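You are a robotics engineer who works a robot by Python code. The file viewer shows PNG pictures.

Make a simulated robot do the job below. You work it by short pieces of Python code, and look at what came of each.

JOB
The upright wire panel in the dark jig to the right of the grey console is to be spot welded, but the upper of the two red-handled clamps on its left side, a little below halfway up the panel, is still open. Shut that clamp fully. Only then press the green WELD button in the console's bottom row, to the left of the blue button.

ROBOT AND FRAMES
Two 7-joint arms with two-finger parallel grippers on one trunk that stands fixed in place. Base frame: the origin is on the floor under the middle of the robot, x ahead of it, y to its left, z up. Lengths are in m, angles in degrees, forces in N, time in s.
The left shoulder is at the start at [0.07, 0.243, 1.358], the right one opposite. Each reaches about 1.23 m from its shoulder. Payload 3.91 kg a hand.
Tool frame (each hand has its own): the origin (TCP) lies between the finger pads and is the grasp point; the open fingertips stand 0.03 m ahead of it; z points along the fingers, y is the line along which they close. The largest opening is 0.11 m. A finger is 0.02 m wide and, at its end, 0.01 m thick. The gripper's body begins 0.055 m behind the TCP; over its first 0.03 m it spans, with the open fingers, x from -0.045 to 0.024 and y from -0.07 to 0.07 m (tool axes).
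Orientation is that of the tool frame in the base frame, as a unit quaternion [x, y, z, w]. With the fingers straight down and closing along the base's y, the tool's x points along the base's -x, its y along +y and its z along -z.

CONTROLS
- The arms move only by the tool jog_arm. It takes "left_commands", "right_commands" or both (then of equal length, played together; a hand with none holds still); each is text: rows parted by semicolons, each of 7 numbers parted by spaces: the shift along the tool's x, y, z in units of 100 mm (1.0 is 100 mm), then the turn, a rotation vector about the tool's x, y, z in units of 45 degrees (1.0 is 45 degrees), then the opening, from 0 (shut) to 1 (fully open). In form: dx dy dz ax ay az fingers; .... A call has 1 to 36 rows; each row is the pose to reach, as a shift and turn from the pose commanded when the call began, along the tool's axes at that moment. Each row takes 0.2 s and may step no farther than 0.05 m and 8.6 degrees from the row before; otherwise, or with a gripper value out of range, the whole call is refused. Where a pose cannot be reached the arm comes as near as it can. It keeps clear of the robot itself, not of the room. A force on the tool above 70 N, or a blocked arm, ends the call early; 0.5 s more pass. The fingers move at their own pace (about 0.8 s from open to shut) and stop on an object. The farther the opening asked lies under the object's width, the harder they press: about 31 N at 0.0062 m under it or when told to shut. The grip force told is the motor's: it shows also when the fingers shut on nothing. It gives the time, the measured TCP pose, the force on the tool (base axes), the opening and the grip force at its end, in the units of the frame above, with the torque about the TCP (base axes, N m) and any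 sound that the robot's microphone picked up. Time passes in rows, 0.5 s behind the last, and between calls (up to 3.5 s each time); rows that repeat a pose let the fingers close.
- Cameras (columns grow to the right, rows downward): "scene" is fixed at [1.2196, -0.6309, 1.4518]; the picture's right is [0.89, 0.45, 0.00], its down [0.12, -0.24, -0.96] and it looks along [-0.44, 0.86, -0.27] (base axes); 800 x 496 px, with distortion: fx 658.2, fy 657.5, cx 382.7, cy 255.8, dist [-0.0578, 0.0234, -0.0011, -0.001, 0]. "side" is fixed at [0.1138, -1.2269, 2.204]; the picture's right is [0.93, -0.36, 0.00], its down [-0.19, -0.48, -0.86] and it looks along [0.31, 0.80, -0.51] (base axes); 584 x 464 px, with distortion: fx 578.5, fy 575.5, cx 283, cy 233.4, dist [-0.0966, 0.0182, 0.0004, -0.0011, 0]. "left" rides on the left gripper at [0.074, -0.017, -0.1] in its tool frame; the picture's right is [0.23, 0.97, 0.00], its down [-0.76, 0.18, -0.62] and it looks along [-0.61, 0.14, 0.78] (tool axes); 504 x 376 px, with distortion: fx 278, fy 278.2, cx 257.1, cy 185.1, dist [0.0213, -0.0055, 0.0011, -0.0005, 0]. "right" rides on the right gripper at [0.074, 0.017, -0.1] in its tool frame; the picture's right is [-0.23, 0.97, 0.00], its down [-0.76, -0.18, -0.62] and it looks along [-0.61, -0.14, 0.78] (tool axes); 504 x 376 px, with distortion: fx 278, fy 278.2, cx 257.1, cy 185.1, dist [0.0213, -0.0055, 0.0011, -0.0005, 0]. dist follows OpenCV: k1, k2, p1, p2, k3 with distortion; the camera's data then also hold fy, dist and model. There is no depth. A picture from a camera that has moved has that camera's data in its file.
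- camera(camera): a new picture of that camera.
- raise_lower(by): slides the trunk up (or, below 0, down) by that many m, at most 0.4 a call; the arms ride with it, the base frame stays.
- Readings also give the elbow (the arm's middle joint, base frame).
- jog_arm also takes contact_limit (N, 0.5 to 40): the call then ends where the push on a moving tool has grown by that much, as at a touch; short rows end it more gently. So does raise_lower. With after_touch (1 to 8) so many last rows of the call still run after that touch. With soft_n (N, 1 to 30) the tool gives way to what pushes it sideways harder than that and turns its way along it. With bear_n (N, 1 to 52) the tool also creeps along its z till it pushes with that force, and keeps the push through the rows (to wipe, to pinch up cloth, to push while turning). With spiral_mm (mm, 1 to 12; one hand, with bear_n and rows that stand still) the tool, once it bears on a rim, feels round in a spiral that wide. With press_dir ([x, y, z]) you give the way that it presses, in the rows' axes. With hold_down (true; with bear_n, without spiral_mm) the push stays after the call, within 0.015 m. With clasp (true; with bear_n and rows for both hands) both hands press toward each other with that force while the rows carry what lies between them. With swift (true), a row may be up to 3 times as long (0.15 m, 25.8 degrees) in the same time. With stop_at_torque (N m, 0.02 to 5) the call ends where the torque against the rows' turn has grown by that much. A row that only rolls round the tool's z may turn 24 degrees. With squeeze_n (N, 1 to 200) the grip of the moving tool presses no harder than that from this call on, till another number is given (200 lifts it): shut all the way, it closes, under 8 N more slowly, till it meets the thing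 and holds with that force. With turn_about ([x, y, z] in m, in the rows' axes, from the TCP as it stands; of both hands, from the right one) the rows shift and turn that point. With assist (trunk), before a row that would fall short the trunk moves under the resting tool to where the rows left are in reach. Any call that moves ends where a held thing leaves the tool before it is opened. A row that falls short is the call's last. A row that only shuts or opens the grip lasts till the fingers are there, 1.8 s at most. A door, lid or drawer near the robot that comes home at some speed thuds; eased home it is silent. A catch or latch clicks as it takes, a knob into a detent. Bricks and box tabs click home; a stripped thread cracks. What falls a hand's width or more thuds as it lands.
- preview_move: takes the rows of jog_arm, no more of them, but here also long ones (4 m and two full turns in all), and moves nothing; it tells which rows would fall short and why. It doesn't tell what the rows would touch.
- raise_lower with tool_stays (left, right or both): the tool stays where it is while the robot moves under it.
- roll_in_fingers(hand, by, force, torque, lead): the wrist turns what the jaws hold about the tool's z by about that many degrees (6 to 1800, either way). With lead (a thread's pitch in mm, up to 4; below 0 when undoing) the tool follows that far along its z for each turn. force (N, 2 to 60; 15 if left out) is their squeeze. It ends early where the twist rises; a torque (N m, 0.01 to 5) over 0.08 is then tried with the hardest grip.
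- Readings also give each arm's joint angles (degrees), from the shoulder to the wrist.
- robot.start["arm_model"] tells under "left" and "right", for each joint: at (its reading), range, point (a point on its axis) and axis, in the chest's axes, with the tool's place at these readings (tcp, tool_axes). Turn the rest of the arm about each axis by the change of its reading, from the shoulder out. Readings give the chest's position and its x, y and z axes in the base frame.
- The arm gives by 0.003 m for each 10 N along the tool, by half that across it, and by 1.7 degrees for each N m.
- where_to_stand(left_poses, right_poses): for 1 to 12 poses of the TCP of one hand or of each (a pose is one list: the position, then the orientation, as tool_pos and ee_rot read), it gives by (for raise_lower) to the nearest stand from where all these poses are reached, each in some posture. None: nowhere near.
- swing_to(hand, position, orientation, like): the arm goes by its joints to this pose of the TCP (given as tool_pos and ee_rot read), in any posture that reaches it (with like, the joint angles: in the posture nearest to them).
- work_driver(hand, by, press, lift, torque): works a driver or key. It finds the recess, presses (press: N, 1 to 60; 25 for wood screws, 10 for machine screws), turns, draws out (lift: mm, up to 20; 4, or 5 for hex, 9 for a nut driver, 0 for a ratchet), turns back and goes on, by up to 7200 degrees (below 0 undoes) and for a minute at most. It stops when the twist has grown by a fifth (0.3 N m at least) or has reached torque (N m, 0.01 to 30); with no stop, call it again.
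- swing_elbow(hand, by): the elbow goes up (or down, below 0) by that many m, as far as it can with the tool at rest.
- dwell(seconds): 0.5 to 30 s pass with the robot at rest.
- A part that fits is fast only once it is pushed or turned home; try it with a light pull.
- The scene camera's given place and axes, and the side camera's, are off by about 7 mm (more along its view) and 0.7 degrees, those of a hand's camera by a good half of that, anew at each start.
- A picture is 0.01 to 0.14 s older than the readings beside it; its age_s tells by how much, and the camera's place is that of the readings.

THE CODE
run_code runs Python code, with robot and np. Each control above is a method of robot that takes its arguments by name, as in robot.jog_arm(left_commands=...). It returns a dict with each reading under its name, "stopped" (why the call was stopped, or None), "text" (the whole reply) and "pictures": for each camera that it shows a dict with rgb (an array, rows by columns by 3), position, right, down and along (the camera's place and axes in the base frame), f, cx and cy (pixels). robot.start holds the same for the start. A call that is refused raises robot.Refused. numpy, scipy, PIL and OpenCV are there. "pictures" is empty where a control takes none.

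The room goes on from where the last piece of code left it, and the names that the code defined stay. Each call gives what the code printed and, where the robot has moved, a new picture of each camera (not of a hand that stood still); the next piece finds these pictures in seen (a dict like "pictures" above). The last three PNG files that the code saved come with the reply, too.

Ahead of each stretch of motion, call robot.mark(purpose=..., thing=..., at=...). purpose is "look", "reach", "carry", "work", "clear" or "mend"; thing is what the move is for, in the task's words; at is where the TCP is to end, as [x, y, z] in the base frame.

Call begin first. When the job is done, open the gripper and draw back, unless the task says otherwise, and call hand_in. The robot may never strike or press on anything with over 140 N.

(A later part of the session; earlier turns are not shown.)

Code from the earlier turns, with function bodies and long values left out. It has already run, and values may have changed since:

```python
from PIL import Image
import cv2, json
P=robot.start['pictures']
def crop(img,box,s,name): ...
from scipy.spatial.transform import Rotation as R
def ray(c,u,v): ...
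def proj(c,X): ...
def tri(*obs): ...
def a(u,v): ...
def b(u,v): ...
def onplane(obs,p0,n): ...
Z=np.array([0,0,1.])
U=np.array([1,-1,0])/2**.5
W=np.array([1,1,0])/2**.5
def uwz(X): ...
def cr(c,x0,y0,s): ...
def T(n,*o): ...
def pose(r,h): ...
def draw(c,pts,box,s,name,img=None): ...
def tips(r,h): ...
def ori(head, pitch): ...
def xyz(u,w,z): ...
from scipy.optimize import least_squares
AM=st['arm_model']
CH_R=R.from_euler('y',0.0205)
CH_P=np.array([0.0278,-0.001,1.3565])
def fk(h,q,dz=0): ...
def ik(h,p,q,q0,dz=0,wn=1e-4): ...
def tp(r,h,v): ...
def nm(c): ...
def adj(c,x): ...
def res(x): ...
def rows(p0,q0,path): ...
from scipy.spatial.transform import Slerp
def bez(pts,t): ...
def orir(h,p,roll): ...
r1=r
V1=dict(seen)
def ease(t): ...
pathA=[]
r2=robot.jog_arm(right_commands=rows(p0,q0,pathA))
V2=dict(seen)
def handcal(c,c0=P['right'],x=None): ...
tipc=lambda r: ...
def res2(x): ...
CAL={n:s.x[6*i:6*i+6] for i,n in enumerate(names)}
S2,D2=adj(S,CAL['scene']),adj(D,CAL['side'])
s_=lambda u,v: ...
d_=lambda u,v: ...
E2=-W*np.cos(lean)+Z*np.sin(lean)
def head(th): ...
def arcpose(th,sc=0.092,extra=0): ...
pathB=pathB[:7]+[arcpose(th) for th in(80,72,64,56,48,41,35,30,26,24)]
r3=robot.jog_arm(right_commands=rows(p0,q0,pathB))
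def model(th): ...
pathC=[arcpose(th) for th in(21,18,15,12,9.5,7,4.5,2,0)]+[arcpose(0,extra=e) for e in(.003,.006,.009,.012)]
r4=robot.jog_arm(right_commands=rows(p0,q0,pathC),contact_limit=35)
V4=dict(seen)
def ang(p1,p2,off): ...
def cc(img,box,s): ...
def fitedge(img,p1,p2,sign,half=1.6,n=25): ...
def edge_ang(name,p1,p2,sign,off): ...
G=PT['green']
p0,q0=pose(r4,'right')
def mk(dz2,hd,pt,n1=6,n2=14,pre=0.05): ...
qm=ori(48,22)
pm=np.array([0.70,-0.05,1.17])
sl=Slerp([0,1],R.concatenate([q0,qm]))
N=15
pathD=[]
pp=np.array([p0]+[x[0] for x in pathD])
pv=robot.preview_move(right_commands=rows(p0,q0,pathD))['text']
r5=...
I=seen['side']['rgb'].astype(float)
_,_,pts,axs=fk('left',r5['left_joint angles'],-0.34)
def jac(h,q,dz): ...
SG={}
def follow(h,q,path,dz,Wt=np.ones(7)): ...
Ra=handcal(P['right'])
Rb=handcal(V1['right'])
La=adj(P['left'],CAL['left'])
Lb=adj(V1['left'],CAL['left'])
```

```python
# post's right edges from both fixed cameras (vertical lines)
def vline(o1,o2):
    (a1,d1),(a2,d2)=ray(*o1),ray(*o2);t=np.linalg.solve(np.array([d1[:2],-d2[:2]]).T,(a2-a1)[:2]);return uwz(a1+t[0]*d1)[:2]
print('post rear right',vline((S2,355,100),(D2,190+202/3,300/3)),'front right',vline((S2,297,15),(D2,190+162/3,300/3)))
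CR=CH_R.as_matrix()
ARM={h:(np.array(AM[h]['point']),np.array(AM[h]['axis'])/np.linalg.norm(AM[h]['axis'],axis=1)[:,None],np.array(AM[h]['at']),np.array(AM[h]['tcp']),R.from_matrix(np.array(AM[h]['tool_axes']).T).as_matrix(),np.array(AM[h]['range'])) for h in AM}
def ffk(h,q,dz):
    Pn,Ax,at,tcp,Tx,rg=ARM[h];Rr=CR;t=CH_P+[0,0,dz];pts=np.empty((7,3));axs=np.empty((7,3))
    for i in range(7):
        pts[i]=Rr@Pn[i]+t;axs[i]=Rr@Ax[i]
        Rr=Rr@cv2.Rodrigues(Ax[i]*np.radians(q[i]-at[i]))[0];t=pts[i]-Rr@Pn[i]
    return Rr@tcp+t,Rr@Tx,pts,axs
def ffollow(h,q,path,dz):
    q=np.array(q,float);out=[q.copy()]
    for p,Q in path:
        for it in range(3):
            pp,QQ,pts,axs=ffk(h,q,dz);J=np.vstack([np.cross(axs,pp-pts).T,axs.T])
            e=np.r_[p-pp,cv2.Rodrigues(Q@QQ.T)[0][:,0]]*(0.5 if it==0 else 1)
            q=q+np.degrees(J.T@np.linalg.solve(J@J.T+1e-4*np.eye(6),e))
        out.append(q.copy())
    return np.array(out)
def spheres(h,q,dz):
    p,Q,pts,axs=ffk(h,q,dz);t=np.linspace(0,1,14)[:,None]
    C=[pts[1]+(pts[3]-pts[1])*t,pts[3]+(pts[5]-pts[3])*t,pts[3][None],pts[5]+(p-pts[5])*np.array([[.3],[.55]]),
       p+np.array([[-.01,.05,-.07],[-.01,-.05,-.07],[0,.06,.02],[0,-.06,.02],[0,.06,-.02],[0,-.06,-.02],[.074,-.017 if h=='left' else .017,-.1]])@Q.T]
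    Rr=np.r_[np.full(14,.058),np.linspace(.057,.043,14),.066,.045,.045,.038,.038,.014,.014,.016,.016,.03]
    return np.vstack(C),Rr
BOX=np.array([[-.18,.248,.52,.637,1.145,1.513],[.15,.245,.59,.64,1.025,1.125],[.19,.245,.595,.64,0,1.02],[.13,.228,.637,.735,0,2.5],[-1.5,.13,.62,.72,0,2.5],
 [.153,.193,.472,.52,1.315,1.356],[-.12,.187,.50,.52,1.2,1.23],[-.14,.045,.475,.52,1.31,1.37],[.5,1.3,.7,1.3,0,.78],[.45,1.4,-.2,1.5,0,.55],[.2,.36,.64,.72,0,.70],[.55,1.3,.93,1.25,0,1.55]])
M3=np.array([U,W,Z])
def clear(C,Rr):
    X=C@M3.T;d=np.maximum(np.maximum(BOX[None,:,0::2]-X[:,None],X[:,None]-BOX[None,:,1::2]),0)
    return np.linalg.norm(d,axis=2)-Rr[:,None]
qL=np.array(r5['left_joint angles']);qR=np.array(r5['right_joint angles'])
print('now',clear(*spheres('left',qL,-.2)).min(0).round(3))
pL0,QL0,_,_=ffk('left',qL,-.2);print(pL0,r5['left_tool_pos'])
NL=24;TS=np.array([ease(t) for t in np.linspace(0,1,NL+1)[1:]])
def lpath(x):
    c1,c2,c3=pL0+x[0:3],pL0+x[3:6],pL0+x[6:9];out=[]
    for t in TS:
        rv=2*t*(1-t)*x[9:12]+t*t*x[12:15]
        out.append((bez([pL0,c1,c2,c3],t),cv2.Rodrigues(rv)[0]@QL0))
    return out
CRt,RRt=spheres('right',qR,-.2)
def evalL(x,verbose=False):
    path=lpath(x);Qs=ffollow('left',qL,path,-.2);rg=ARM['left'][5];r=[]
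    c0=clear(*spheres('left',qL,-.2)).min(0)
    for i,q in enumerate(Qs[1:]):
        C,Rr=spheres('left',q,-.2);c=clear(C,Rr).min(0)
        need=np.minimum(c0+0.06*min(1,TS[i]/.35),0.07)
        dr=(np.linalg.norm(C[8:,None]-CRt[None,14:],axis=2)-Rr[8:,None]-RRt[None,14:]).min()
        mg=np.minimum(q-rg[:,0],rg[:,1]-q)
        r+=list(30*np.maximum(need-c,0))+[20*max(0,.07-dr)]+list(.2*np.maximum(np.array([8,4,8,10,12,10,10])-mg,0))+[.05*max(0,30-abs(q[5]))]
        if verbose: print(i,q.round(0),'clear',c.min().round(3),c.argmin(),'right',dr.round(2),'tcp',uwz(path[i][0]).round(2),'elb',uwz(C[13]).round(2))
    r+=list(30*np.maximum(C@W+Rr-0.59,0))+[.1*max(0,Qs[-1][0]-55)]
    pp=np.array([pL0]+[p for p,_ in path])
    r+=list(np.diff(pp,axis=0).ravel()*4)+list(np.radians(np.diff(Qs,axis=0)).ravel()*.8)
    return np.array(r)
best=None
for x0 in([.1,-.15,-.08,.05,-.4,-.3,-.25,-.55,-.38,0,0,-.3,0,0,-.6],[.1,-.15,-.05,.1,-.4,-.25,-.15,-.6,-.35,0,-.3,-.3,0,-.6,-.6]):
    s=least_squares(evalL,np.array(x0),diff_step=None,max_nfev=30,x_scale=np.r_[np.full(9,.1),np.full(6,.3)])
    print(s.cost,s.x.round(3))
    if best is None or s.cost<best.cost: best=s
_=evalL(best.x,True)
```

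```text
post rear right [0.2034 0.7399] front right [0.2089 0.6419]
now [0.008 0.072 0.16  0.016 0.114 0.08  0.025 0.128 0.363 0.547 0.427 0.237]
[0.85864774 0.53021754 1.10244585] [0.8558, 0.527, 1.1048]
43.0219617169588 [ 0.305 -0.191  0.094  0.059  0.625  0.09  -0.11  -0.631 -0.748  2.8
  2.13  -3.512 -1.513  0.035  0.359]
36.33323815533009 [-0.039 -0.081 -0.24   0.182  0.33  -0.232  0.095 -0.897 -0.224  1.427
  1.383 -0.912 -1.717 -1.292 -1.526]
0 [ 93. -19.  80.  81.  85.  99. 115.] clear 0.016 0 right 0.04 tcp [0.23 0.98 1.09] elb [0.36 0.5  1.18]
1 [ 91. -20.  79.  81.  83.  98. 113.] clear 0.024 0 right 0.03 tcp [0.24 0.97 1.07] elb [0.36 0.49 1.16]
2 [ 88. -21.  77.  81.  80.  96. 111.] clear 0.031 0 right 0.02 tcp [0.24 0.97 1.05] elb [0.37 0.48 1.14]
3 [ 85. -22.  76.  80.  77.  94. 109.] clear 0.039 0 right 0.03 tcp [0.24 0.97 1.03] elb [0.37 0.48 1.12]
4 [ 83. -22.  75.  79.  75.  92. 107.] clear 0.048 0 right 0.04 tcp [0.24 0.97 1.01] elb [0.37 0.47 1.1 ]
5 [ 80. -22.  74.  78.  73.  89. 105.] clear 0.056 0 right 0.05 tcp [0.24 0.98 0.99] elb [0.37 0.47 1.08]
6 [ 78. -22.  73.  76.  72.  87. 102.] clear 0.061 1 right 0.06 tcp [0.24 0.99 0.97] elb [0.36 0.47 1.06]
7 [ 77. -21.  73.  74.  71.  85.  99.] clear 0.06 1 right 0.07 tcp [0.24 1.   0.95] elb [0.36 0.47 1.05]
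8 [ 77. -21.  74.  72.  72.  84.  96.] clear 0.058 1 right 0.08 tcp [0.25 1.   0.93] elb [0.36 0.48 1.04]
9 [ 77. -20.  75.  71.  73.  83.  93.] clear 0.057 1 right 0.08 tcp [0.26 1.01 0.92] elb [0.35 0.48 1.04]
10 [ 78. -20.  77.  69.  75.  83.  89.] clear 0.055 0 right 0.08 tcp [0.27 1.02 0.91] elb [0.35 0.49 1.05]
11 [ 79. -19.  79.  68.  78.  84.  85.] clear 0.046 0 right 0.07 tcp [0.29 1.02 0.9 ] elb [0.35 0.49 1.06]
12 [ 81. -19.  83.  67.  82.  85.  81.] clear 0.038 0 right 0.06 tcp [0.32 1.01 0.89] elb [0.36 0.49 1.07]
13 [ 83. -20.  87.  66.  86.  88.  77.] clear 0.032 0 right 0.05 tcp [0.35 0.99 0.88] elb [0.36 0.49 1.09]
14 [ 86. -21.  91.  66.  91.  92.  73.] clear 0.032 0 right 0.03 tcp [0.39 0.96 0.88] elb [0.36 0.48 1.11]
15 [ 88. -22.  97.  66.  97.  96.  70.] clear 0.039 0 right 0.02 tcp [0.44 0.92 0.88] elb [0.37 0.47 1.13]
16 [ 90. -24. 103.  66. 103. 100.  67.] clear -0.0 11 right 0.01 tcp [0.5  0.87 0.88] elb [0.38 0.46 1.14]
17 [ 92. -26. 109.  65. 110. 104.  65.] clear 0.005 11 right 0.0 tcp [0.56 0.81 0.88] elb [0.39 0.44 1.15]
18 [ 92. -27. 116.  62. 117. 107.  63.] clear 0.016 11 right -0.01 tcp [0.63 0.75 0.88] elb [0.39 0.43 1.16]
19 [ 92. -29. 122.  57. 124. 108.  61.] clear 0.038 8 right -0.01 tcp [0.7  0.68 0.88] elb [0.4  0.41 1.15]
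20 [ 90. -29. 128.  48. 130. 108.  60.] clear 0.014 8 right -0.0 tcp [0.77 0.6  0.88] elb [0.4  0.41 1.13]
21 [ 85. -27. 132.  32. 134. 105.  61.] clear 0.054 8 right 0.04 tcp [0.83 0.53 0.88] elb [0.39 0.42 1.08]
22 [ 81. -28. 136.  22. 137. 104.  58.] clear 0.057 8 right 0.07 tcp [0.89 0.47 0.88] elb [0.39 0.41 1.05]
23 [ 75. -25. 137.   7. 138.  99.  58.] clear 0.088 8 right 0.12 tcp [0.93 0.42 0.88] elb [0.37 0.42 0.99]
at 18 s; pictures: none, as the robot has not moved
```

```python
BOX[3,1]=0.215
c0=clear(*spheres('left',qL,-.2)).min(0);print(c0.round(3))
CRt,RRt=spheres('right',qR,-.2);keep=[i for i in range(14,len(RRt)) if i not in(33,34,35,36)]
CRt,RRt=CRt[keep],RRt[keep]
def score(Qs,ts,verbose=False):
    rg=ARM['left'][5];r=[];pp=[pL0]
    for i,q in enumerate(Qs):
        C,Rr=spheres('left',q,-.2);c=clear(C,Rr).min(0);pp.append(ffk('left',q,-.2)[0])
        need=np.minimum(c0+0.05*min(1,ts[i]/.5),0.06)
        dr=(np.linalg.norm(C[8:,None]-CRt[None],axis=2)-Rr[8:,None]-RRt[None]).min()
        mg=np.minimum(q-rg[:,0],rg[:,1]-q)
        r+=list(30*np.maximum(need-c,0))+[20*max(0,.06-dr)]+list(.2*np.maximum(np.array([8,3.5,8,10,12,10,10])-mg,0))
        if verbose: print(i,q.round(0),'clear',c.min().round(3),c.argmin(),'right',dr.round(2),'tcp',uwz(pp[-1]).round(2),'elb',uwz(C[13]).round(2),'wr',uwz(C[27]).round(2))
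    r+=list(30*np.maximum(C@W+Rr-0.59,0))+[.1*max(0,Qs[-1][0]-55)]
    pp=np.array(pp);r+=list(np.diff(pp,axis=0).ravel()*4)+list(np.radians(Qs[-1]-qL)*.3)
    d=pp[-1]-pp[0];d/=np.linalg.norm(d);dev=np.linalg.norm(np.cross(pp-pp[0],d),axis=1).max()
    if verbose: print('len',np.linalg.norm(np.diff(pp,axis=0),axis=1).sum().round(2),'dev',dev.round(3),'sink',(pp[-1,2]-pp[:,2].min()).round(3))
    return np.array(r),dev
tl=np.linspace(0,1,21)[1:]
def evJ(x,verbose=False):
    r,dev=score(qL+tl[:,None]*(x-qL),tl,verbose);return np.r_[r,30*max(0,dev-.17)]
sols=[]
for x0 in([30,-15,-20,85,140,60,116],[30,-15,-40,100,100,30,116],[20,-10,-30,100,150,80,116],[40,-19,-30,70,150,100,116]):
    s=least_squares(evJ,np.array(x0,float),max_nfev=60,x_scale=10);print(round(s.cost,2),s.x.round(0));sols.append(s)
bj=min(sols,key=lambda s:s.cost);_=evJ(bj.x,True)
```

```text
[0.008 0.072 0.16  0.028 0.114 0.08  0.025 0.128 0.363 0.547 0.427 0.237]
0.62 [ 40. -20. -27.  68.  61. 105. 123.]
0.62 [ 40. -20. -26.  67.  58. 105. 121.]
0.62 [ 40. -20. -26.  67.  58. 105. 122.]
0.62 [ 40. -20. -26.  67.  56. 105. 121.]
0 [ 92. -18.  76.  81.  86. 101. 117.] clear 0.009 0 right 0.06 tcp [0.23 0.98 1.11] elb [0.35 0.5  1.18] wr [0.25 0.98 1.3 ]
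1 [ 89. -18.  71.  80.  84. 101. 117.] clear 0.011 0 right 0.06 tcp [0.23 0.99 1.13] elb [0.36 0.5  1.16] wr [0.26 0.97 1.31]
2 [ 87. -19.  65.  79.  83. 101. 117.] clear 0.013 0 right 0.07 tcp [0.23 0.98 1.14] elb [0.36 0.5  1.14] wr [0.29 0.96 1.32]
3 [ 84. -19.  60.  78.  81. 101. 117.] clear 0.019 0 right 0.08 tcp [0.24 0.98 1.15] elb [0.36 0.5  1.11] wr [0.31 0.95 1.32]
4 [ 81. -19.  55.  78.  80. 102. 118.] clear 0.029 0 right 0.09 tcp [0.25 0.97 1.16] elb [0.36 0.49 1.09] wr [0.34 0.94 1.32]
5 [ 78. -19.  49.  77.  78. 102. 118.] clear 0.041 0 right 0.1 tcp [0.26 0.97 1.17] elb [0.36 0.49 1.07] wr [0.37 0.92 1.32]
6 [ 76. -19.  44.  76.  76. 102. 118.] clear 0.056 0 right 0.11 tcp [0.28 0.96 1.18] elb [0.35 0.48 1.05] wr [0.4  0.9  1.32]
7 [ 73. -19.  39.  76.  75. 102. 118.] clear 0.072 0 right 0.12 tcp [0.3  0.94 1.18] elb [0.35 0.48 1.03] wr [0.44 0.88 1.31]
8 [ 70. -19.  33.  75.  73. 102. 118.] clear 0.06 11 right 0.13 tcp [0.33 0.93 1.19] elb [0.35 0.47 1.01] wr [0.47 0.86 1.29]
9 [ 68. -19.  28.  74.  72. 103. 119.] clear 0.06 11 right 0.14 tcp [0.36 0.91 1.19] elb [0.35 0.46 0.98] wr [0.51 0.84 1.28]
10 [ 65. -19.  22.  73.  70. 103. 119.] clear 0.067 11 right 0.14 tcp [0.39 0.89 1.18] elb [0.34 0.45 0.96] wr [0.54 0.81 1.25]
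11 [ 62. -19.  17.  73.  69. 103. 119.] clear 0.06 11 right 0.14 tcp [0.42 0.86 1.18] elb [0.34 0.44 0.94] wr [0.58 0.78 1.23]
12 [ 59. -19.  12.  72.  67. 103. 119.] clear 0.066 11 right 0.14 tcp [0.45 0.84 1.17] elb [0.33 0.43 0.92] wr [0.61 0.74 1.2 ]
13 [ 57. -19.   6.  71.  65. 104. 120.] clear 0.094 11 right 0.14 tcp [0.48 0.81 1.15] elb [0.33 0.42 0.9 ] wr [0.64 0.71 1.17]
14 [ 54. -20.   1.  71.  64. 104. 120.] clear 0.118 11 right 0.15 tcp [0.51 0.77 1.14] elb [0.32 0.41 0.88] wr [0.66 0.67 1.14]
15 [ 51. -20.  -4.  70.  62. 104. 120.] clear 0.146 2 right 0.14 tcp [0.54 0.74 1.12] elb [0.31 0.39 0.86] wr [0.69 0.63 1.1 ]
16 [ 48. -20. -10.  69.  61. 104. 120.] clear 0.157 2 right 0.14 tcp [0.56 0.7  1.1 ] elb [0.3  0.38 0.84] wr [0.71 0.58 1.06]
17 [ 46. -20. -15.  68.  59. 105. 120.] clear 0.169 2 right 0.13 tcp [0.59 0.66 1.07] elb [0.3  0.37 0.83] wr [0.72 0.54 1.02]
18 [ 43. -20. -20.  68.  58. 105. 121.] clear 0.182 2 right 0.13 tcp [0.61 0.61 1.05] elb [0.29 0.35 0.81] wr [0.74 0.49 0.98]
19 [ 40. -20. -26.  67.  56. 105. 121.] clear 0.196 2 right 0.15 tcp [0.63 0.56 1.02] elb [0.27 0.33 0.79] wr [0.74 0.44 0.93]
len 0.68 dev 0.116 sink 0.0
at 18 s; pictures: none, as the robot has not moved
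```

```python
for px in((55,250),(66,340),(40,200)):
    print(px,onplane((S2,*px),[0,0.13,0],np.array([0,1.,0])),onplane((S2,*px),[0,0.0,0],np.array([0,1.,0])))
Qlin=qL+TS[:,None]*(bj.x-qL)
pth=[ffk('left',q,-.2)[:2] for q in Qlin]
Qs=ffollow('left',qL,pth,-.2)
_=score(Qs[1:],TS,True)
```

```text
(55, 250) [0.178  0.13   1.1442] [0.3587 0.     1.1974]
(66, 340) [0.1758 0.13   0.9667] [0.3568 0.     1.0505]
(40, 200) [0.1536 0.13   1.2347] [0.3384 0.     1.2724]
0 [ 94. -18.  80.  81.  86. 100. 117.] clear 0.009 0 right 0.06 tcp [0.23 0.98 1.11] elb [0.35 0.5  1.2 ] wr [0.24 0.98 1.3 ]
1 [ 94. -19.  79.  81.  84.  99. 117.] clear 0.011 0 right 0.06 tcp [0.23 0.98 1.11] elb [0.36 0.5  1.19] wr [0.24 0.98 1.3 ]
2 [ 93. -19.  77.  80.  82.  98. 117.] clear 0.014 0 right 0.06 tcp [0.23 0.99 1.12] elb [0.36 0.5  1.19] wr [0.26 0.97 1.31]
3 [ 92. -20.  75.  80.  80.  97. 118.] clear 0.019 0 right 0.05 tcp [0.23 0.98 1.13] elb [0.36 0.5  1.18] wr [0.27 0.97 1.31]
4 [ 91. -20.  73.  79.  77.  96. 118.] clear 0.024 0 right 0.05 tcp [0.23 0.98 1.14] elb [0.36 0.49 1.17] wr [0.29 0.96 1.32]
5 [ 90. -21.  70.  79.  74.  95. 119.] clear 0.032 0 right 0.04 tcp [0.24 0.98 1.15] elb [0.37 0.48 1.16] wr [0.31 0.95 1.32]
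6 [ 89. -22.  68.  78.  71.  94. 120.] clear 0.041 0 right 0.03 tcp [0.25 0.98 1.16] elb [0.37 0.47 1.15] wr [0.33 0.94 1.32]
7 [ 87. -23.  65.  77.  68.  93. 121.] clear 0.052 0 right 0.03 tcp [0.26 0.97 1.17] elb [0.38 0.46 1.14] wr [0.36 0.93 1.32]
8 [ 85. -25.  62.  76.  64.  92. 122.] clear 0.065 0 right 0.03 tcp [0.28 0.96 1.18] elb [0.38 0.45 1.13] wr [0.4  0.91 1.32]
9 [ 83. -27.  59.  76.  60.  91. 123.] clear 0.081 0 right 0.03 tcp [0.3  0.94 1.18] elb [0.39 0.43 1.11] wr [0.43 0.89 1.31]
10 [ 81. -28.  56.  75.  56.  90. 125.] clear 0.061 11 right 0.03 tcp [0.33 0.93 1.19] elb [0.39 0.41 1.09] wr [0.47 0.86 1.29]
11 [ 78. -30.  53.  74.  52.  89. 126.] clear 0.06 11 right 0.04 tcp [0.36 0.91 1.19] elb [0.4  0.39 1.07] wr [0.51 0.84 1.28]
12 [ 75. -32.  50.  73.  48.  88. 128.] clear 0.068 11 right 0.04 tcp [0.39 0.89 1.18] elb [0.4  0.37 1.05] wr [0.54 0.81 1.25]
13 [ 72. -34.  47.  73.  44.  87. 130.] clear 0.059 11 right 0.04 tcp [0.42 0.86 1.18] elb [0.4  0.35 1.03] wr [0.58 0.77 1.23]
14 [ 69. -36.  44.  72.  40.  87. 132.] clear 0.07 11 right 0.04 tcp [0.45 0.83 1.17] elb [0.4  0.32 1.01] wr [0.61 0.74 1.2 ]
15 [ 65. -38.  41.  71.  36.  86. 134.] clear 0.103 11 right 0.04 tcp [0.48 0.8  1.15] elb [0.4  0.3  0.99] wr [0.64 0.7  1.16]
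16 [ 62. -40.  38.  70.  33.  86. 136.] clear 0.123 11 right 0.04 tcp [0.51 0.77 1.14] elb [0.4  0.27 0.98] wr [0.67 0.66 1.13]
17 [ 58. -42.  35.  70.  29.  86. 138.] clear 0.155 11 right 0.05 tcp [0.54 0.73 1.12] elb [0.39 0.24 0.96] wr [0.69 0.62 1.09]
18 [ 54. -44.  32.  69.  25.  86. 139.] clear 0.191 11 right 0.06 tcp [0.56 0.7  1.1 ] elb [0.38 0.22 0.94] wr [0.71 0.58 1.06]
19 [ 50. -45.  29.  69.  22.  86. 141.] clear 0.207 8 right 0.08 tcp [0.58 0.67 1.08] elb [0.38 0.2  0.93] wr [0.72 0.55 1.03]
20 [ 47. -46.  27.  68.  19.  87. 143.] clear 0.199 8 right 0.1 tcp [0.6  0.64 1.06] elb [0.37 0.18 0.91] wr [0.73 0.51 1.  ]
21 [ 44. -47.  25.  68.  16.  87. 144.] clear 0.196 8 right 0.12 tcp [0.61 0.61 1.04] elb [0.36 0.16 0.9 ] wr [0.74 0.48 0.97]
22 [ 41. -48.  23.  67.  14.  87. 145.] clear 0.198 8 right 0.13 tcp [0.62 0.58 1.03] elb [0.36 0.14 0.9 ] wr [0.74 0.46 0.95]
23 [ 39. -49.  22.  67.  12.  87. 146.] clear 0.202 8 right 0.15 tcp [0.63 0.56 1.02] elb [0.35 0.13 0.89] wr [0.74 0.44 0.93]
len 0.68 dev 0.116 sink 0.0
at 18 s; pictures: none, as the robot has not moved
```

```python
def torso(C,Rr):
    lo=np.array([-.1,-.11,0]);hi=np.array([.125,.11,1.22])
    return (np.linalg.norm(np.maximum(np.maximum(lo-C,C-hi),0),axis=1)-.05-Rr)[2:].min()
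print('torso now',torso(*spheres('left',qL,-.2)).round(3))
NL=20;TS=np.array([ease(t) for t in np.linspace(0,1,NL+1)[1:]])
def cpath(x): return [ffk('left',bez([qL,x[:7],x[7:]],t),-.2)[:2] for t in TS]
t0=torso(*spheres('left',qL,-.2))
def evC(x,verbose=False):
    pth=cpath(x);Qs=ffollow('left',qL,pth,-.2)[1:]
    r,dev=score(Qs,TS,verbose)
    tt=np.array([torso(*spheres('left',q,-.2)) for q in Qs])
    if verbose: print('torso',tt.round(3))
    rot=np.linalg.norm(cv2.Rodrigues(pth[-1][1]@QL0.T)[0])
    return np.r_[r,30*np.maximum(min(t0,.02)-tt,0),.3*rot,1e-3*(x-xi)]
sols=[]
for qe in([40,-10,-26,80,56,105,121],[35,-10,-20,85,130,90,121],[35,-5,-30,90,90,50,121],[35,-10,-10,85,150,100,60]):
    xi=np.r_[(qL+qe)/2,qe]
    s=least_squares(evC,xi,max_nfev=40,x_scale=10);print(round(s.cost,2),s.x.round(0));sols.append(s)
bc=min(sols,key=lambda s:s.cost);_=evC(bc.x,True)
print(cpath(bc.x)[-1][1].round(2))
```

```text
torso now 0.01
1.09 [ 63. -26.  30.  58.  -3.  73. 112.  33.   8. -29. 106.  21.  37. 101.]
1.15 [ 88. -30.  65.  62. -15.  57. 136.  31. -28.  -1.  95. -36.  62. 160.]
1.39 [ 86. -28.  60.  79.  98. -44.  75.  49. -23. -10.  88.   4.  76. 165.]
18.58 [ 99. -24. 121.  83.   2.  94. 127.  66. -24.  53.   3. 237. 101.  97.]
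0 [ 93. -19.  79.  80.  83.  99. 116.] clear 0.011 0 right 0.06 tcp [0.23 0.98 1.11] elb [0.36 0.5  1.19] wr [0.25 0.98 1.29]
1 [ 91. -19.  75.  79.  78.  98. 116.] clear 0.013 0 right 0.06 tcp [0.22 0.99 1.11] elb [0.36 0.5  1.17] wr [0.27 0.98 1.29]
2 [ 88. -19.  71.  77.  72.  95. 115.] clear 0.016 0 right 0.06 tcp [0.21 0.99 1.12] elb [0.36 0.5  1.15] wr [0.3  0.97 1.29]
3 [ 85. -19.  66.  76.  65.  93. 115.] clear 0.021 0 right 0.07 tcp [0.21 0.99 1.14] elb [0.36 0.49 1.12] wr [0.32 0.96 1.29]
4 [ 82. -19.  60.  75.  57.  90. 114.] clear 0.03 0 right 0.08 tcp [0.21 0.99 1.17] elb [0.36 0.49 1.1 ] wr [0.35 0.96 1.28]
5 [ 79. -19.  55.  74.  50.  86. 114.] clear 0.043 0 right 0.1 tcp [0.21 0.99 1.2 ] elb [0.36 0.49 1.07] wr [0.38 0.94 1.28]
6 [ 75. -19.  49.  74.  42.  83. 113.] clear 0.06 0 right 0.12 tcp [0.23 0.98 1.23] elb [0.35 0.48 1.04] wr [0.41 0.93 1.26]
7 [ 72. -18.  43.  74.  35.  78. 113.] clear 0.067 1 right 0.14 tcp [0.25 0.97 1.26] elb [0.35 0.48 1.01] wr [0.43 0.91 1.25]
8 [ 68. -18.  37.  75.  29.  74. 112.] clear 0.065 11 right 0.17 tcp [0.28 0.95 1.29] elb [0.34 0.48 0.98] wr [0.45 0.89 1.24]
9 [ 64. -17.  31.  76.  22.  70. 112.] clear 0.059 11 right 0.18 tcp [0.31 0.93 1.31] elb [0.33 0.47 0.95] wr [0.47 0.87 1.22]
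10 [ 60. -16.  25.  78.  17.  66. 112.] clear 0.063 2 right 0.2 tcp [0.35 0.9  1.33] elb [0.32 0.47 0.92] wr [0.48 0.85 1.2 ]
11 [ 56. -15.  19.  80.  11.  61. 113.] clear 0.06 2 right 0.21 tcp [0.38 0.86 1.33] elb [0.3  0.46 0.89] wr [0.49 0.82 1.18]
12 [ 52. -14.  14.  83.   7.  57. 114.] clear 0.059 2 right 0.21 tcp [0.42 0.82 1.33] elb [0.29 0.45 0.86] wr [0.5  0.79 1.16]
13 [ 48. -13.   8.  86.   3.  53. 115.] clear 0.059 2 right 0.22 tcp [0.45 0.78 1.32] elb [0.27 0.44 0.83] wr [0.51 0.75 1.14]
14 [ 44. -12.   3.  90.  -0.  49. 116.] clear 0.059 2 right 0.18 tcp [0.48 0.74 1.3 ] elb [0.24 0.43 0.8 ] wr [0.51 0.71 1.11]
15 [ 40. -11.  -3.  94.  -3.  46. 118.] clear 0.063 2 right 0.14 tcp [0.5  0.69 1.28] elb [0.22 0.42 0.77] wr [0.51 0.68 1.09]
16 [ 36.  -9.  -7.  97.  -5.  43. 120.] clear 0.067 2 right 0.1 tcp [0.51 0.64 1.25] elb [0.19 0.41 0.74] wr [0.5  0.64 1.06]
17 [ 33.  -7. -12. 101.  -6.  40. 121.] clear 0.074 2 right 0.08 tcp [0.52 0.6  1.23] elb [0.16 0.4  0.72] wr [0.5  0.6  1.04]
18 [ 30.  -6. -15. 104.  -7.  37. 123.] clear 0.081 2 right 0.06 tcp [0.53 0.57 1.2 ] elb [0.14 0.39 0.71] wr [0.49 0.57 1.02]
19 [ 28.  -4. -18. 106.  -7.  36. 124.] clear 0.088 2 right 0.06 tcp [0.53 0.54 1.19] elb [0.12 0.39 0.69] wr [0.48 0.55 1.  ]
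len 0.77 dev 0.207 sink 0.085
torso [0.01  0.009 0.009 0.009 0.008 0.008 0.008 0.008 0.008 0.008 0.008 0.008
 0.008 0.008 0.009 0.009 0.01  0.011 0.013 0.015]
[[-0.72  0.68  0.15]
 [-0.7  -0.69 -0.21]
 [-0.04 -0.25  0.97]]
at 18 s; pictures: none, as the robot has not moved
```

```python
def evC2(x,verbose=False):
    pth=cpath(x);Qs=ffollow('left',qL,pth,-.2)[1:]
    r,dev=score(Qs,TS,verbose)
    tt=np.array([torso(*spheres('left',q,-.2)) for q in Qs])
    if verbose: print('torso',tt.round(3))
    rot=np.linalg.norm(cv2.Rodrigues(pth[-1][1]@QL0.T)[0])
    C,Rr=spheres('left',Qs[-1],-.2)
    zs=np.array([Q[2,2] for _,Q in pth])
    return np.r_[r,40*np.maximum(min(t0,.02)-tt,0),.4*rot,1e-3*(x-xi),20*np.maximum(C[14:,2]+Rr[14:]-1.0,0),2*np.maximum(zs+0.2,0),.05*np.maximum(30-Qs[:,5],0)]
sols=[]
for qe in([25,-6,-20,85,140,80,116],[25,-6,-20,80,120,50,116],[20,0,-25,80,150,100,116],[30,-5,-10,70,130,90,70],[20,0,-25,70,90,60,116]):
    xi=np.r_[(qL+qe)/2,qe];xi[3]-=15;xi[2]-=10
    s=least_squares(evC2,xi,max_nfev=40,x_scale=10);print(round(s.cost,2),s.x.round(0));sols.append(s)
bc=min(sols,key=lambda s:s.cost);_=evC2(bc.x,True)
print(cpath(bc.x)[-1][1].round(2))
```

```text
20.27 [131. -30.  47.  84.  48.  55. 158.  58. -25.  49.   0. -18. 114. 138.]
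9.08 [ 74. -31.  79.  37. 121.  61.  -2.  15.  31. -59. 110.  90.  54. 150.]
22.21 [108. -22. 132.  96.  34.  95. 120.  63. -24.  41.   7. 205. 107. 102.]
20.49 [ 94. -24. 113.  86.  37. 106. 101.  65. -23.  39.   2. 223. 101. 119.]
10.35 [ 61. -30.  86.  34. 140. 113. 189.  26.  36. -75. 107.  75.  34. 116.]
0 [ 94. -19.  82.  79.  89.  98. 111.] clear 0.013 0 right 0.06 tcp [0.26 0.99 1.09] elb [0.36 0.5  1.19] wr [0.26 0.98 1.28]
1 [ 93. -20.  82.  77.  90.  95. 104.] clear 0.018 0 right 0.05 tcp [0.29 1.   1.08] elb [0.36 0.5  1.18] wr [0.29 0.98 1.26]
2 [ 92. -20.  81.  74.  92.  92.  96.] clear 0.023 0 right 0.05 tcp [0.32 1.01 1.06] elb [0.36 0.49 1.17] wr [0.33 0.98 1.25]
3 [ 90. -21.  81.  71.  93.  88.  88.] clear 0.027 0 right 0.05 tcp [0.36 1.02 1.04] elb [0.37 0.49 1.16] wr [0.36 0.98 1.22]
4 [ 88. -21.  80.  68.  94.  84.  80.] clear 0.029 0 right 0.05 tcp [0.38 1.03 1.02] elb [0.37 0.48 1.14] wr [0.39 0.98 1.2 ]
5 [ 86. -21.  79.  66.  95.  79.  74.] clear 0.031 0 right 0.06 tcp [0.4  1.04 1.  ] elb [0.37 0.48 1.12] wr [0.41 0.98 1.18]
6 [ 83. -21.  77.  65.  94.  74.  68.] clear 0.034 0 right 0.07 tcp [0.4  1.05 0.98] elb [0.36 0.49 1.1 ] wr [0.42 0.98 1.15]
7 [ 81. -20.  74.  64.  93.  69.  65.] clear 0.04 0 right 0.09 tcp [0.39 1.07 0.97] elb [0.36 0.49 1.08] wr [0.42 0.98 1.13]
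8 [ 78. -19.  71.  65.  91.  63.  63.] clear 0.051 0 right 0.11 tcp [0.37 1.09 0.96] elb [0.35 0.49 1.05] wr [0.41 0.98 1.11]
9 [ 74. -19.  66.  66.  87.  57.  64.] clear 0.058 1 right 0.13 tcp [0.35 1.11 0.97] elb [0.35 0.49 1.03] wr [0.4  0.98 1.1 ]
10 [ 71. -19.  61.  68.  83.  50.  67.] clear 0.054 2 right 0.16 tcp [0.33 1.12 0.99] elb [0.34 0.48 0.99] wr [0.4  0.97 1.09]
11 [ 66. -19.  54.  72.  78.  44.  74.] clear 0.05 2 right 0.19 tcp [0.32 1.11 1.02] elb [0.33 0.47 0.96] wr [0.4  0.95 1.07]
12 [ 59. -19.  46.  76.  73.  38.  83.] clear 0.05 2 right 0.22 tcp [0.33 1.09 1.04] elb [0.32 0.44 0.91] wr [0.41 0.91 1.05]
13 [ 51. -20.  36.  81.  67.  32.  95.] clear 0.049 2 right 0.27 tcp [0.37 1.04 1.05] elb [0.3  0.41 0.85] wr [0.43 0.86 1.02]
14 [ 40. -18.  23.  86.  63.  28. 108.] clear 0.042 11 right 0.31 tcp [0.42 0.97 1.03] elb [0.25 0.37 0.78] wr [0.44 0.79 0.96]
15 [ 28. -15.  10.  91.  60.  25. 122.] clear 0.047 2 right 0.34 tcp [0.46 0.88 0.98] elb [0.18 0.33 0.71] wr [0.44 0.71 0.89]
16 [ 17.  -9.  -2.  97.  59.  24. 134.] clear 0.049 8 right 0.34 tcp [0.49 0.77 0.92] elb [0.08 0.3  0.66] wr [0.43 0.62 0.82]
17 [  7.  -2. -13. 102.  59.  23. 146.] clear 0.042 8 right 0.32 tcp [0.49 0.67 0.85] elb [-0.02  0.28  0.62] wr [0.39 0.53 0.75]
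18 [ -0.   4. -22. 106.  60.  24. 155.] clear 0.055 10 right 0.32 tcp [0.47 0.57 0.78] elb [-0.11  0.27  0.62] wr [0.35 0.46 0.7 ]
19 [ -6.  10. -28. 110.  60.  24. 162.] clear 0.1 2 right 0.33 tcp [0.44 0.5  0.74] elb [-0.18  0.26  0.62] wr [0.3  0.4  0.67]
len 1.13 dev 0.221 sink 0.0
torso [ 0.01   0.009  0.008  0.007  0.007  0.007  0.007  0.008  0.008  0.009
  0.008  0.007  0.004  0.002 -0.004 -0.007 -0.006  0.001  0.029  0.036]
[[-0.17 -0.37  0.91]
 [ 0.72 -0.68 -0.15]
 [ 0.68  0.63  0.38]]
at 18 s; pictures: none, as the robot has not moved
```

```python
def evJ2(x,verbose=False):
    Qs=qL+tl[:,None]*(x-qL)
    r,dev=score(Qs,tl,verbose)
    tt=np.array([torso(*spheres('left',q,-.2)) for q in Qs])
    if verbose: print('torso',tt.round(3))
    C,Rr=spheres('left',x,-.2);Q=ffk('left',x,-.2)[1]
    rot=np.linalg.norm(cv2.Rodrigues(Q@QL0.T)[0])
    return np.r_[r,30*max(0,dev-.17),40*np.maximum(t0+0.02*tl-tt,0),20*np.maximum(C[14:,2]+Rr[14:]-1.0,0),2*max(Q[2,2]+.2,0),.3*rot]
sols=[]
for x0 in([25,-5,-30,85,140,60,116],[30,-5,-40,80,100,20,116],[20,0,-40,90,150,80,116],[25,0,-45,80,60,-30,116],[25,0,-45,80,160,90,60]):
    s=least_squares(evJ2,np.array(x0,float),max_nfev=80,x_scale=10);print(round(s.cost,2),s.x.round(0));sols.append(s)
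bj=min(sols,key=lambda s:s.cost);_=evJ2(bj.x,True);print(ffk('left',bj.x,-.2)[:2])
```

```text
5.22 [ 39.  -9. -46.  74. 108. 105. 157.]
5.22 [ 39.  -9. -46.  74. 108. 105. 157.]
5.22 [ 39.  -9. -46.  74. 108. 105. 157.]
8.09 [ 37. -12. -23.  67. -27. 106. 135.]
5.22 [ 38.  -9. -46.  74. 108. 105. 157.]
0 [ 92. -18.  75.  81.  89. 101. 119.] clear 0.005 0 right 0.07 tcp [0.22 0.99 1.12] elb [0.35 0.51 1.18] wr [0.24 0.98 1.31]
1 [ 89. -17.  69.  81.  90. 101. 121.] clear 0.002 0 right 0.07 tcp [0.22 1.   1.14] elb [0.35 0.51 1.16] wr [0.25 0.97 1.33]
2 [ 86. -17.  62.  80.  91. 101. 123.] clear 0.001 0 right 0.08 tcp [0.23 1.   1.16] elb [0.35 0.51 1.14] wr [0.27 0.96 1.34]
3 [ 84. -16.  56.  80.  92. 101. 125.] clear 0.004 0 right 0.09 tcp [0.24 1.   1.18] elb [0.35 0.51 1.11] wr [0.29 0.95 1.35]
4 [ 81. -16.  50.  79.  93. 102. 127.] clear 0.013 0 right 0.11 tcp [0.25 0.99 1.19] elb [0.34 0.51 1.09] wr [0.31 0.93 1.36]
5 [ 78. -16.  43.  79.  94. 102. 129.] clear 0.026 0 right 0.12 tcp [0.27 0.99 1.2 ] elb [0.34 0.51 1.07] wr [0.34 0.92 1.36]
6 [ 75. -15.  37.  79.  95. 102. 131.] clear 0.042 0 right 0.13 tcp [0.29 0.98 1.21] elb [0.34 0.51 1.04] wr [0.38 0.9  1.36]
7 [ 72. -15.  30.  78.  96. 102. 133.] clear 0.049 1 right 0.15 tcp [0.32 0.97 1.22] elb [0.33 0.51 1.02] wr [0.41 0.87 1.35]
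8 [ 69. -14.  24.  78.  97. 103. 135.] clear 0.052 1 right 0.16 tcp [0.35 0.95 1.21] elb [0.33 0.5  1.  ] wr [0.45 0.85 1.34]
9 [ 67. -14.  18.  78.  98. 103. 137.] clear 0.056 1 right 0.16 tcp [0.39 0.93 1.21] elb [0.32 0.5  0.98] wr [0.49 0.82 1.32]
10 [ 64. -13.  11.  77.  99. 103. 139.] clear 0.058 11 right 0.16 tcp [0.42 0.91 1.2 ] elb [0.32 0.49 0.95] wr [0.53 0.79 1.3 ]
11 [ 61. -13.   5.  77. 100. 103. 141.] clear 0.059 11 right 0.16 tcp [0.46 0.88 1.18] elb [0.31 0.49 0.93] wr [0.56 0.75 1.27]
12 [ 58. -12.  -1.  76. 101. 104. 143.] clear 0.064 2 right 0.15 tcp [0.5  0.86 1.16] elb [0.3  0.48 0.91] wr [0.6  0.71 1.23]
13 [ 55. -12.  -8.  76. 102. 104. 145.] clear 0.069 2 right 0.15 tcp [0.53 0.82 1.13] elb [0.29 0.47 0.88] wr [0.63 0.67 1.19]
14 [ 53. -11. -14.  76. 103. 104. 147.] clear 0.076 2 right 0.14 tcp [0.56 0.79 1.09] elb [0.28 0.46 0.86] wr [0.66 0.63 1.14]
15 [ 50. -11. -20.  75. 104. 104. 149.] clear 0.084 2 right 0.14 tcp [0.59 0.75 1.05] elb [0.27 0.45 0.84] wr [0.68 0.58 1.09]
16 [ 47. -11. -27.  75. 105. 105. 151.] clear 0.094 2 right 0.15 tcp [0.62 0.71 1.01] elb [0.26 0.44 0.82] wr [0.69 0.53 1.04]
17 [ 44. -10. -33.  75. 106. 105. 153.] clear 0.107 2 right 0.17 tcp [0.64 0.66 0.96] elb [0.24 0.42 0.8 ] wr [0.7  0.48 0.98]
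18 [ 41. -10. -40.  74. 107. 105. 155.] clear 0.089 8 right 0.19 tcp [0.65 0.61 0.91] elb [0.23 0.41 0.77] wr [0.71 0.43 0.92]
19 [ 39.  -9. -46.  74. 108. 105. 157.] clear 0.111 8 right 0.23 tcp [0.66 0.56 0.86] elb [0.21 0.4  0.75] wr [0.7  0.37 0.86]
len 0.86 dev 0.181 sink 0.0
torso [0.011 0.012 0.012 0.012 0.012 0.012 0.012 0.012 0.012 0.012 0.011 0.011
 0.01  0.01  0.01  0.009 0.009 0.008 0.007 0.005]
(array([ 0.86401398, -0.07269341,  0.85989206]), array([[-0.82989745,  0.09678606,  0.54945672],
       [ 0.54783228, -0.04502799,  0.83537553],
       [ 0.10559364,  0.99428614, -0.01565391]]))
at 18 s; pictures: none, as the robot has not moved
```

```python
DZ=-0.33
pR,QR,_,_=ffk('right',qR,-.2)
qR2=ffollow('right',qR,[(pR+[0,0,t],QR) for t in np.linspace(0,.13,8)[1:]],-.2)[-1];print(qR2.round(0))
CRt,RRt=spheres('right',qR2,DZ);CRt,RRt=CRt[keep],RRt[keep]
pL0,QL0,_,_=ffk('left',qL,DZ);c0=clear(*spheres('left',qL,DZ)).min(0);print(c0.round(3))
def torso2(C,Rr): return torso(C+[0,0,.13],Rr)
def score2(Qs,ts,verbose=False):
    rg=ARM['left'][5];r=[];pp=[pL0]
    for i,q in enumerate(Qs):
        C,Rr=spheres('left',q,DZ);c=clear(C,Rr).min(0);pp.append(ffk('left',q,DZ)[0])
        need=np.minimum(c0+0.05*min(1,ts[i]/.5),0.055)
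        dr=(np.linalg.norm(C[8:,None]-CRt[None],axis=2)-Rr[8:,None]-RRt[None]).min()
        mg=np.minimum(q-rg[:,0],rg[:,1]-q);to=torso2(C,Rr)
        r+=list(30*np.maximum(need-c,0))+[20*max(0,.08-dr)]+list(.2*np.maximum(np.array([8,3.5,8,10,12,10,10])-mg,0))+[60*max(0,t0+.01*ts[i]-to)]
        if verbose: print(i,q.round(0),'clear',c.min().round(3),c.argmin(),'torso',to.round(3),'right',dr.round(2),'tcp',uwz(pp[-1]).round(2),'elb',uwz(C[13]).round(2),'wr',uwz(C[27]).round(2))
    Q=ffk('left',Qs[-1],DZ)[1];rot=np.linalg.norm(cv2.Rodrigues(Q@QL0.T)[0])
    r+=list(30*np.maximum(C@W+Rr-0.60,0))+list(20*np.maximum(C[14:,2]+Rr[14:]-1.03,0))+[.3*rot]
    pp=np.array(pp);r+=list(np.diff(pp,axis=0).ravel()*4)+list(np.radians(Qs[-1]-qL)*.3)
    d=pp[-1]-pp[0];d/=np.linalg.norm(d);dev=np.linalg.norm(np.cross(pp-pp[0],d),axis=1).max()
    if verbose: print('len',np.linalg.norm(np.diff(pp,axis=0),axis=1).sum().round(2),'dev',dev.round(3),'sink',(min(pp[0,2],pp[-1,2])-pp[:,2].min()).round(3),'rot',np.degrees(rot).round(0),Q.round(2))
    return np.array(r),dev
def evJ3(x,verbose=False):
    r,dev=score2(qL+tl[:,None]*(x-qL),tl,verbose);return np.r_[r,30*max(0,dev-.15)]
sols=[]
for x0 in([39,-9,-46,74,108,105,157],[30,-5,-40,90,100,20,116],[35,0,-50,90,60,100,116]):
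    s=least_squares(evJ3,np.array(x0,float),max_nfev=80,x_scale=10);print(round(s.cost,2),s.x.round(0));sols.append(s)
bj=min(sols,key=lambda s:s.cost);_=evJ3(bj.x,True)
def cpath3(x): return [ffk('left',bez([qL,x[:7],x[7:]],t),DZ)[:2] for t in TS]
def evC3(x,verbose=False):
    Qs=ffollow('left',qL,cpath3(x),DZ)[1:];r,dev=score2(Qs,TS,verbose)
    return np.r_[r,1e-3*(x-xi),.05*np.maximum(30-Qs[:,5],0)]
sols=[]
for xi in(bc.x*0+np.array([63,-26,30,58,-3,73,112,33,8,-29,106,21,37,101.]),np.r_[(qL+bj.x)/2,bj.x],np.array([63,-20,30,70,30,90,112,33,8,-45,95,40,80,120.])):
    s=least_squares(evC3,xi,max_nfev=40,x_scale=10);print(round(s.cost,2),s.x.round(0));sols.append(s)
bc3=min(sols,key=lambda s:s.cost);_=evC3(bc3.x,True)
```

```text
[ 139.   47. -120.  126. -116.   22. -118.]
[0.03  0.019 0.054 0.028 0.114 0.203 0.104 0.234 0.27  0.425 0.321 0.237]
2.62 [ 42.  -9. -35.  64.  45. 105. 106.]
2.62 [ 42.  -9. -35.  64.  45. 105. 106.]
2.62 [ 42.  -9. -35.  64.  45. 105. 107.]
0 [ 92. -18.  76.  80.  85. 101. 116.] clear 0.021 1 torso 0.011 right 0.12 tcp [0.22 0.99 0.99] elb [0.35 0.51 1.05] wr [0.24 0.98 1.18]
1 [ 90. -17.  70.  80.  83. 101. 116.] clear 0.025 1 torso 0.012 right 0.14 tcp [0.21 0.99 1.01] elb [0.35 0.51 1.03] wr [0.25 0.98 1.19]
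2 [ 87. -17.  64.  79.  81. 101. 115.] clear 0.029 1 torso 0.012 right 0.15 tcp [0.21 0.99 1.03] elb [0.35 0.52 1.01] wr [0.27 0.97 1.2 ]
3 [ 84. -16.  58.  78.  79. 101. 115.] clear 0.034 1 torso 0.012 right 0.17 tcp [0.21 0.99 1.05] elb [0.35 0.52 0.99] wr [0.29 0.96 1.21]
4 [ 82. -16.  52.  77.  77. 102. 114.] clear 0.039 1 torso 0.013 right 0.19 tcp [0.22 0.99 1.06] elb [0.34 0.52 0.97] wr [0.32 0.95 1.22]
5 [ 79. -15.  46.  76.  75. 102. 114.] clear 0.043 2 torso 0.013 right 0.21 tcp [0.23 0.98 1.08] elb [0.34 0.52 0.95] wr [0.35 0.94 1.22]
6 [ 76. -15.  41.  75.  73. 102. 113.] clear 0.045 2 torso 0.013 right 0.23 tcp [0.24 0.97 1.09] elb [0.34 0.52 0.92] wr [0.38 0.92 1.21]
7 [ 74. -14.  35.  74.  71. 102. 113.] clear 0.048 2 torso 0.013 right 0.24 tcp [0.27 0.96 1.1 ] elb [0.33 0.51 0.9 ] wr [0.42 0.9  1.21]
8 [ 71. -14.  29.  73.  69. 103. 112.] clear 0.05 2 torso 0.013 right 0.25 tcp [0.29 0.94 1.11] elb [0.33 0.51 0.88] wr [0.45 0.88 1.19]
9 [ 68. -13.  23.  73.  66. 103. 112.] clear 0.05 11 torso 0.013 right 0.25 tcp [0.32 0.93 1.11] elb [0.32 0.51 0.86] wr [0.49 0.86 1.17]
10 [ 66. -13.  17.  72.  64. 103. 111.] clear 0.05 2 torso 0.013 right 0.26 tcp [0.35 0.9  1.11] elb [0.32 0.5  0.84] wr [0.52 0.84 1.15]
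11 [ 63. -12.  11.  71.  62. 103. 111.] clear 0.051 2 torso 0.012 right 0.26 tcp [0.38 0.88 1.1 ] elb [0.31 0.5  0.82] wr [0.56 0.81 1.12]
12 [ 61. -12.   5.  70.  60. 104. 110.] clear 0.053 2 torso 0.012 right 0.26 tcp [0.42 0.86 1.09] elb [0.3  0.49 0.79] wr [0.59 0.78 1.08]
13 [ 58. -11.  -0.  69.  58. 104. 110.] clear 0.055 2 torso 0.012 right 0.27 tcp [0.45 0.83 1.08] elb [0.29 0.48 0.77] wr [0.62 0.75 1.04]
14 [ 55. -11.  -6.  68.  56. 104. 109.] clear 0.06 2 torso 0.012 right 0.25 tcp [0.49 0.79 1.05] elb [0.28 0.48 0.75] wr [0.65 0.71 1.  ]
15 [ 53. -11. -12.  67.  54. 104. 109.] clear 0.065 2 torso 0.011 right 0.24 tcp [0.52 0.76 1.03] elb [0.27 0.47 0.73] wr [0.67 0.68 0.95]
16 [ 50. -10. -18.  66.  52. 105. 108.] clear 0.073 2 torso 0.011 right 0.25 tcp [0.55 0.72 0.99] elb [0.26 0.46 0.71] wr [0.69 0.64 0.89]
17 [ 47. -10. -24.  66.  50. 105. 108.] clear 0.07 8 torso 0.011 right 0.26 tcp [0.58 0.67 0.96] elb [0.25 0.45 0.69] wr [0.7  0.6  0.84]
18 [ 45.  -9. -30.  65.  47. 105. 107.] clear 0.068 8 torso 0.01 right 0.28 tcp [0.6  0.63 0.91] elb [0.24 0.44 0.67] wr [0.71 0.55 0.78]
19 [ 42.  -9. -35.  64.  45. 105. 107.] clear 0.081 9 torso 0.01 right 0.29 tcp [0.62 0.58 0.87] elb [0.23 0.42 0.65] wr [0.71 0.51 0.72]
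len 0.77 dev 0.166 sink 0.0 rot 142.0 [[-0.81  0.58 -0.09]
 [-0.5  -0.6   0.63]
 [ 0.31  0.55  0.77]]
1.45 [ 63. -10. -17.  53.   7.  71. 146.  33.  13. -37. 103.  32.  34. 114.]
1.41 [ 83. -17.  30.  47.  12.  48.  -1.  39.  10. -38. 102.  29. 111. 143.]
1.46 [ 62.  -9. -15.  51.   8.  90. 174.  46.  27. -57. 104.  48.  54. 118.]
0 [ 94. -18.  78.  80.  84.  98. 111.] clear 0.023 1 torso 0.011 right 0.11 tcp [0.23 0.99 0.99] elb [0.35 0.51 1.06] wr [0.25 0.98 1.18]
1 [ 93. -18.  75.  78.  80.  95. 104.] clear 0.029 1 torso 0.011 right 0.12 tcp [0.22 1.   1.01] elb [0.35 0.51 1.06] wr [0.26 0.98 1.19]
2 [ 92. -18.  70.  76.  75.  92.  96.] clear 0.035 1 torso 0.011 right 0.12 tcp [0.21 1.02 1.04] elb [0.35 0.51 1.05] wr [0.29 0.98 1.21]
3 [ 90. -17.  66.  73.  69.  88.  88.] clear 0.041 1 torso 0.012 right 0.13 tcp [0.21 1.03 1.08] elb [0.35 0.51 1.04] wr [0.31 0.97 1.23]
4 [ 89. -17.  61.  71.  62.  85.  81.] clear 0.047 1 torso 0.012 right 0.14 tcp [0.2  1.03 1.12] elb [0.35 0.52 1.03] wr [0.33 0.97 1.25]
5 [ 87. -16.  56.  70.  55.  81.  74.] clear 0.049 1 torso 0.012 right 0.15 tcp [0.21 1.03 1.17] elb [0.35 0.52 1.02] wr [0.36 0.96 1.26]
6 [ 85. -16.  50.  69.  47.  78.  70.] clear 0.052 1 torso 0.013 right 0.16 tcp [0.22 1.02 1.22] elb [0.35 0.52 1.  ] wr [0.38 0.94 1.26]
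7 [ 83. -15.  45.  68.  40.  76.  67.] clear 0.054 1 torso 0.013 right 0.18 tcp [0.23 1.01 1.25] elb [0.34 0.52 0.99] wr [0.41 0.93 1.26]
8 [ 81. -15.  39.  68.  33.  75.  66.] clear 0.056 2 torso 0.013 right 0.19 tcp [0.25 0.98 1.29] elb [0.34 0.52 0.96] wr [0.43 0.92 1.26]
9 [ 77. -15.  33.  69.  27.  74.  68.] clear 0.056 2 torso 0.013 right 0.21 tcp [0.28 0.95 1.31] elb [0.34 0.52 0.94] wr [0.45 0.9  1.24]
10 [ 73. -14.  27.  71.  22.  75.  73.] clear 0.054 2 torso 0.013 right 0.23 tcp [0.31 0.91 1.31] elb [0.33 0.51 0.9 ] wr [0.47 0.87 1.22]
11 [ 69. -13.  21.  73.  18.  77.  79.] clear 0.052 2 torso 0.013 right 0.24 tcp [0.34 0.86 1.3 ] elb [0.32 0.51 0.87] wr [0.49 0.84 1.2 ]
12 [ 64. -13.  14.  76.  15.  80.  87.] clear 0.05 2 torso 0.013 right 0.25 tcp [0.36 0.81 1.28] elb [0.31 0.5  0.82] wr [0.51 0.81 1.16]
13 [ 59. -12.   7.  80.  14.  83.  97.] clear 0.051 2 torso 0.013 right 0.22 tcp [0.39 0.75 1.25] elb [0.3  0.49 0.78] wr [0.53 0.77 1.12]
14 [ 54. -10.   0.  84.  14.  87. 107.] clear 0.049 2 torso 0.013 right 0.18 tcp [0.4 0.7 1.2] elb [0.27 0.48 0.74] wr [0.54 0.73 1.08]
15 [ 48.  -9.  -6.  88.  15.  91. 119.] clear 0.051 2 torso 0.014 right 0.17 tcp [0.41 0.65 1.15] elb [0.24 0.47 0.69] wr [0.55 0.68 1.03]
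16 [ 43.  -7. -13.  92.  16.  95. 129.] clear 0.054 2 torso 0.015 right 0.14 tcp [0.41 0.6  1.1 ] elb [0.21 0.46 0.66] wr [0.55 0.64 0.98]
17 [ 39.  -4. -18.  96.  19.  99. 139.] clear 0.06 2 torso 0.017 right 0.12 tcp [0.4  0.56 1.05] elb [0.18 0.45 0.62] wr [0.54 0.59 0.94]
18 [ 35.  -2. -23.  99.  21. 102. 148.] clear 0.068 2 torso 0.02 right 0.14 tcp [0.38 0.53 1.01] elb [0.15 0.44 0.6 ] wr [0.53 0.55 0.9 ]
19 [ 32.  -0. -27. 102.  23. 105. 154.] clear 0.076 2 torso 0.022 right 0.15 tcp [0.37 0.51 0.98] elb [0.12 0.44 0.58] wr [0.52 0.52 0.87]
len 1.0 dev 0.342 sink 0.0 rot 149.0 [[-0.71 -0.35 -0.61]
 [-0.05 -0.84  0.54]
 [-0.7   0.42  0.58]]
at 18 s; pictures: none, as the robot has not moved
```

```python
qb=ori(60,18);pre=0.045;pb=G-pre*W-qb.apply([0,0,.03])
robot.mark(purpose="reach",thing="green WELD button",at=[float(v) for v in pb])
r6=robot.raise_lower(by=-0.12,tool_stays="right")
print(r6['text'])
```

```text
t: 20.5
left_tool_pos: [0.8583, 0.5275, 0.9859]
left_ee_rot: [-0.001, 1.0, 0.001, 0.0]
left_wrist_force: [0.3, -0.2, 0.1]
left_wrist_torque: [-0.02, 0.05, 0.0]
left_width: 0.1097
left_gripper_force: 0.1
left_joint angles: [94.7, -18.3, 81.4, 81.0, 87.5, 100.4, 116.7]
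left_elbow: [0.5969, 0.1082, 1.0903]
right_tool_pos: [0.6977, -0.0486, 1.165]
right_ee_rot: [-0.334, 0.757, 0.227, 0.514]
right_wrist_force: [-0.6, 0.0, 0.0]
right_wrist_torque: [-0.02, 0.0, 0.0]
right_width: 0.0
right_gripper_force: 0.1
right_joint angles: [138.3, 47.3, -121.0, 125.9, -119.2, 21.3, -116.1]
right_elbow: [0.3441, -0.6201, 1.3206]
trunk travel left (down, up): [-0.485, 0.455]
chest position: [0.0109, -0.0014, 1.0402]
chest axes: [[0.9999, 0.0, -0.01], [0.0, 1.0, 0.0016], [0.01, -0.0016, 0.9999]]
stops so far: 1, the hardest at 91 N
at 20 s; pictures: scene, left, side
```

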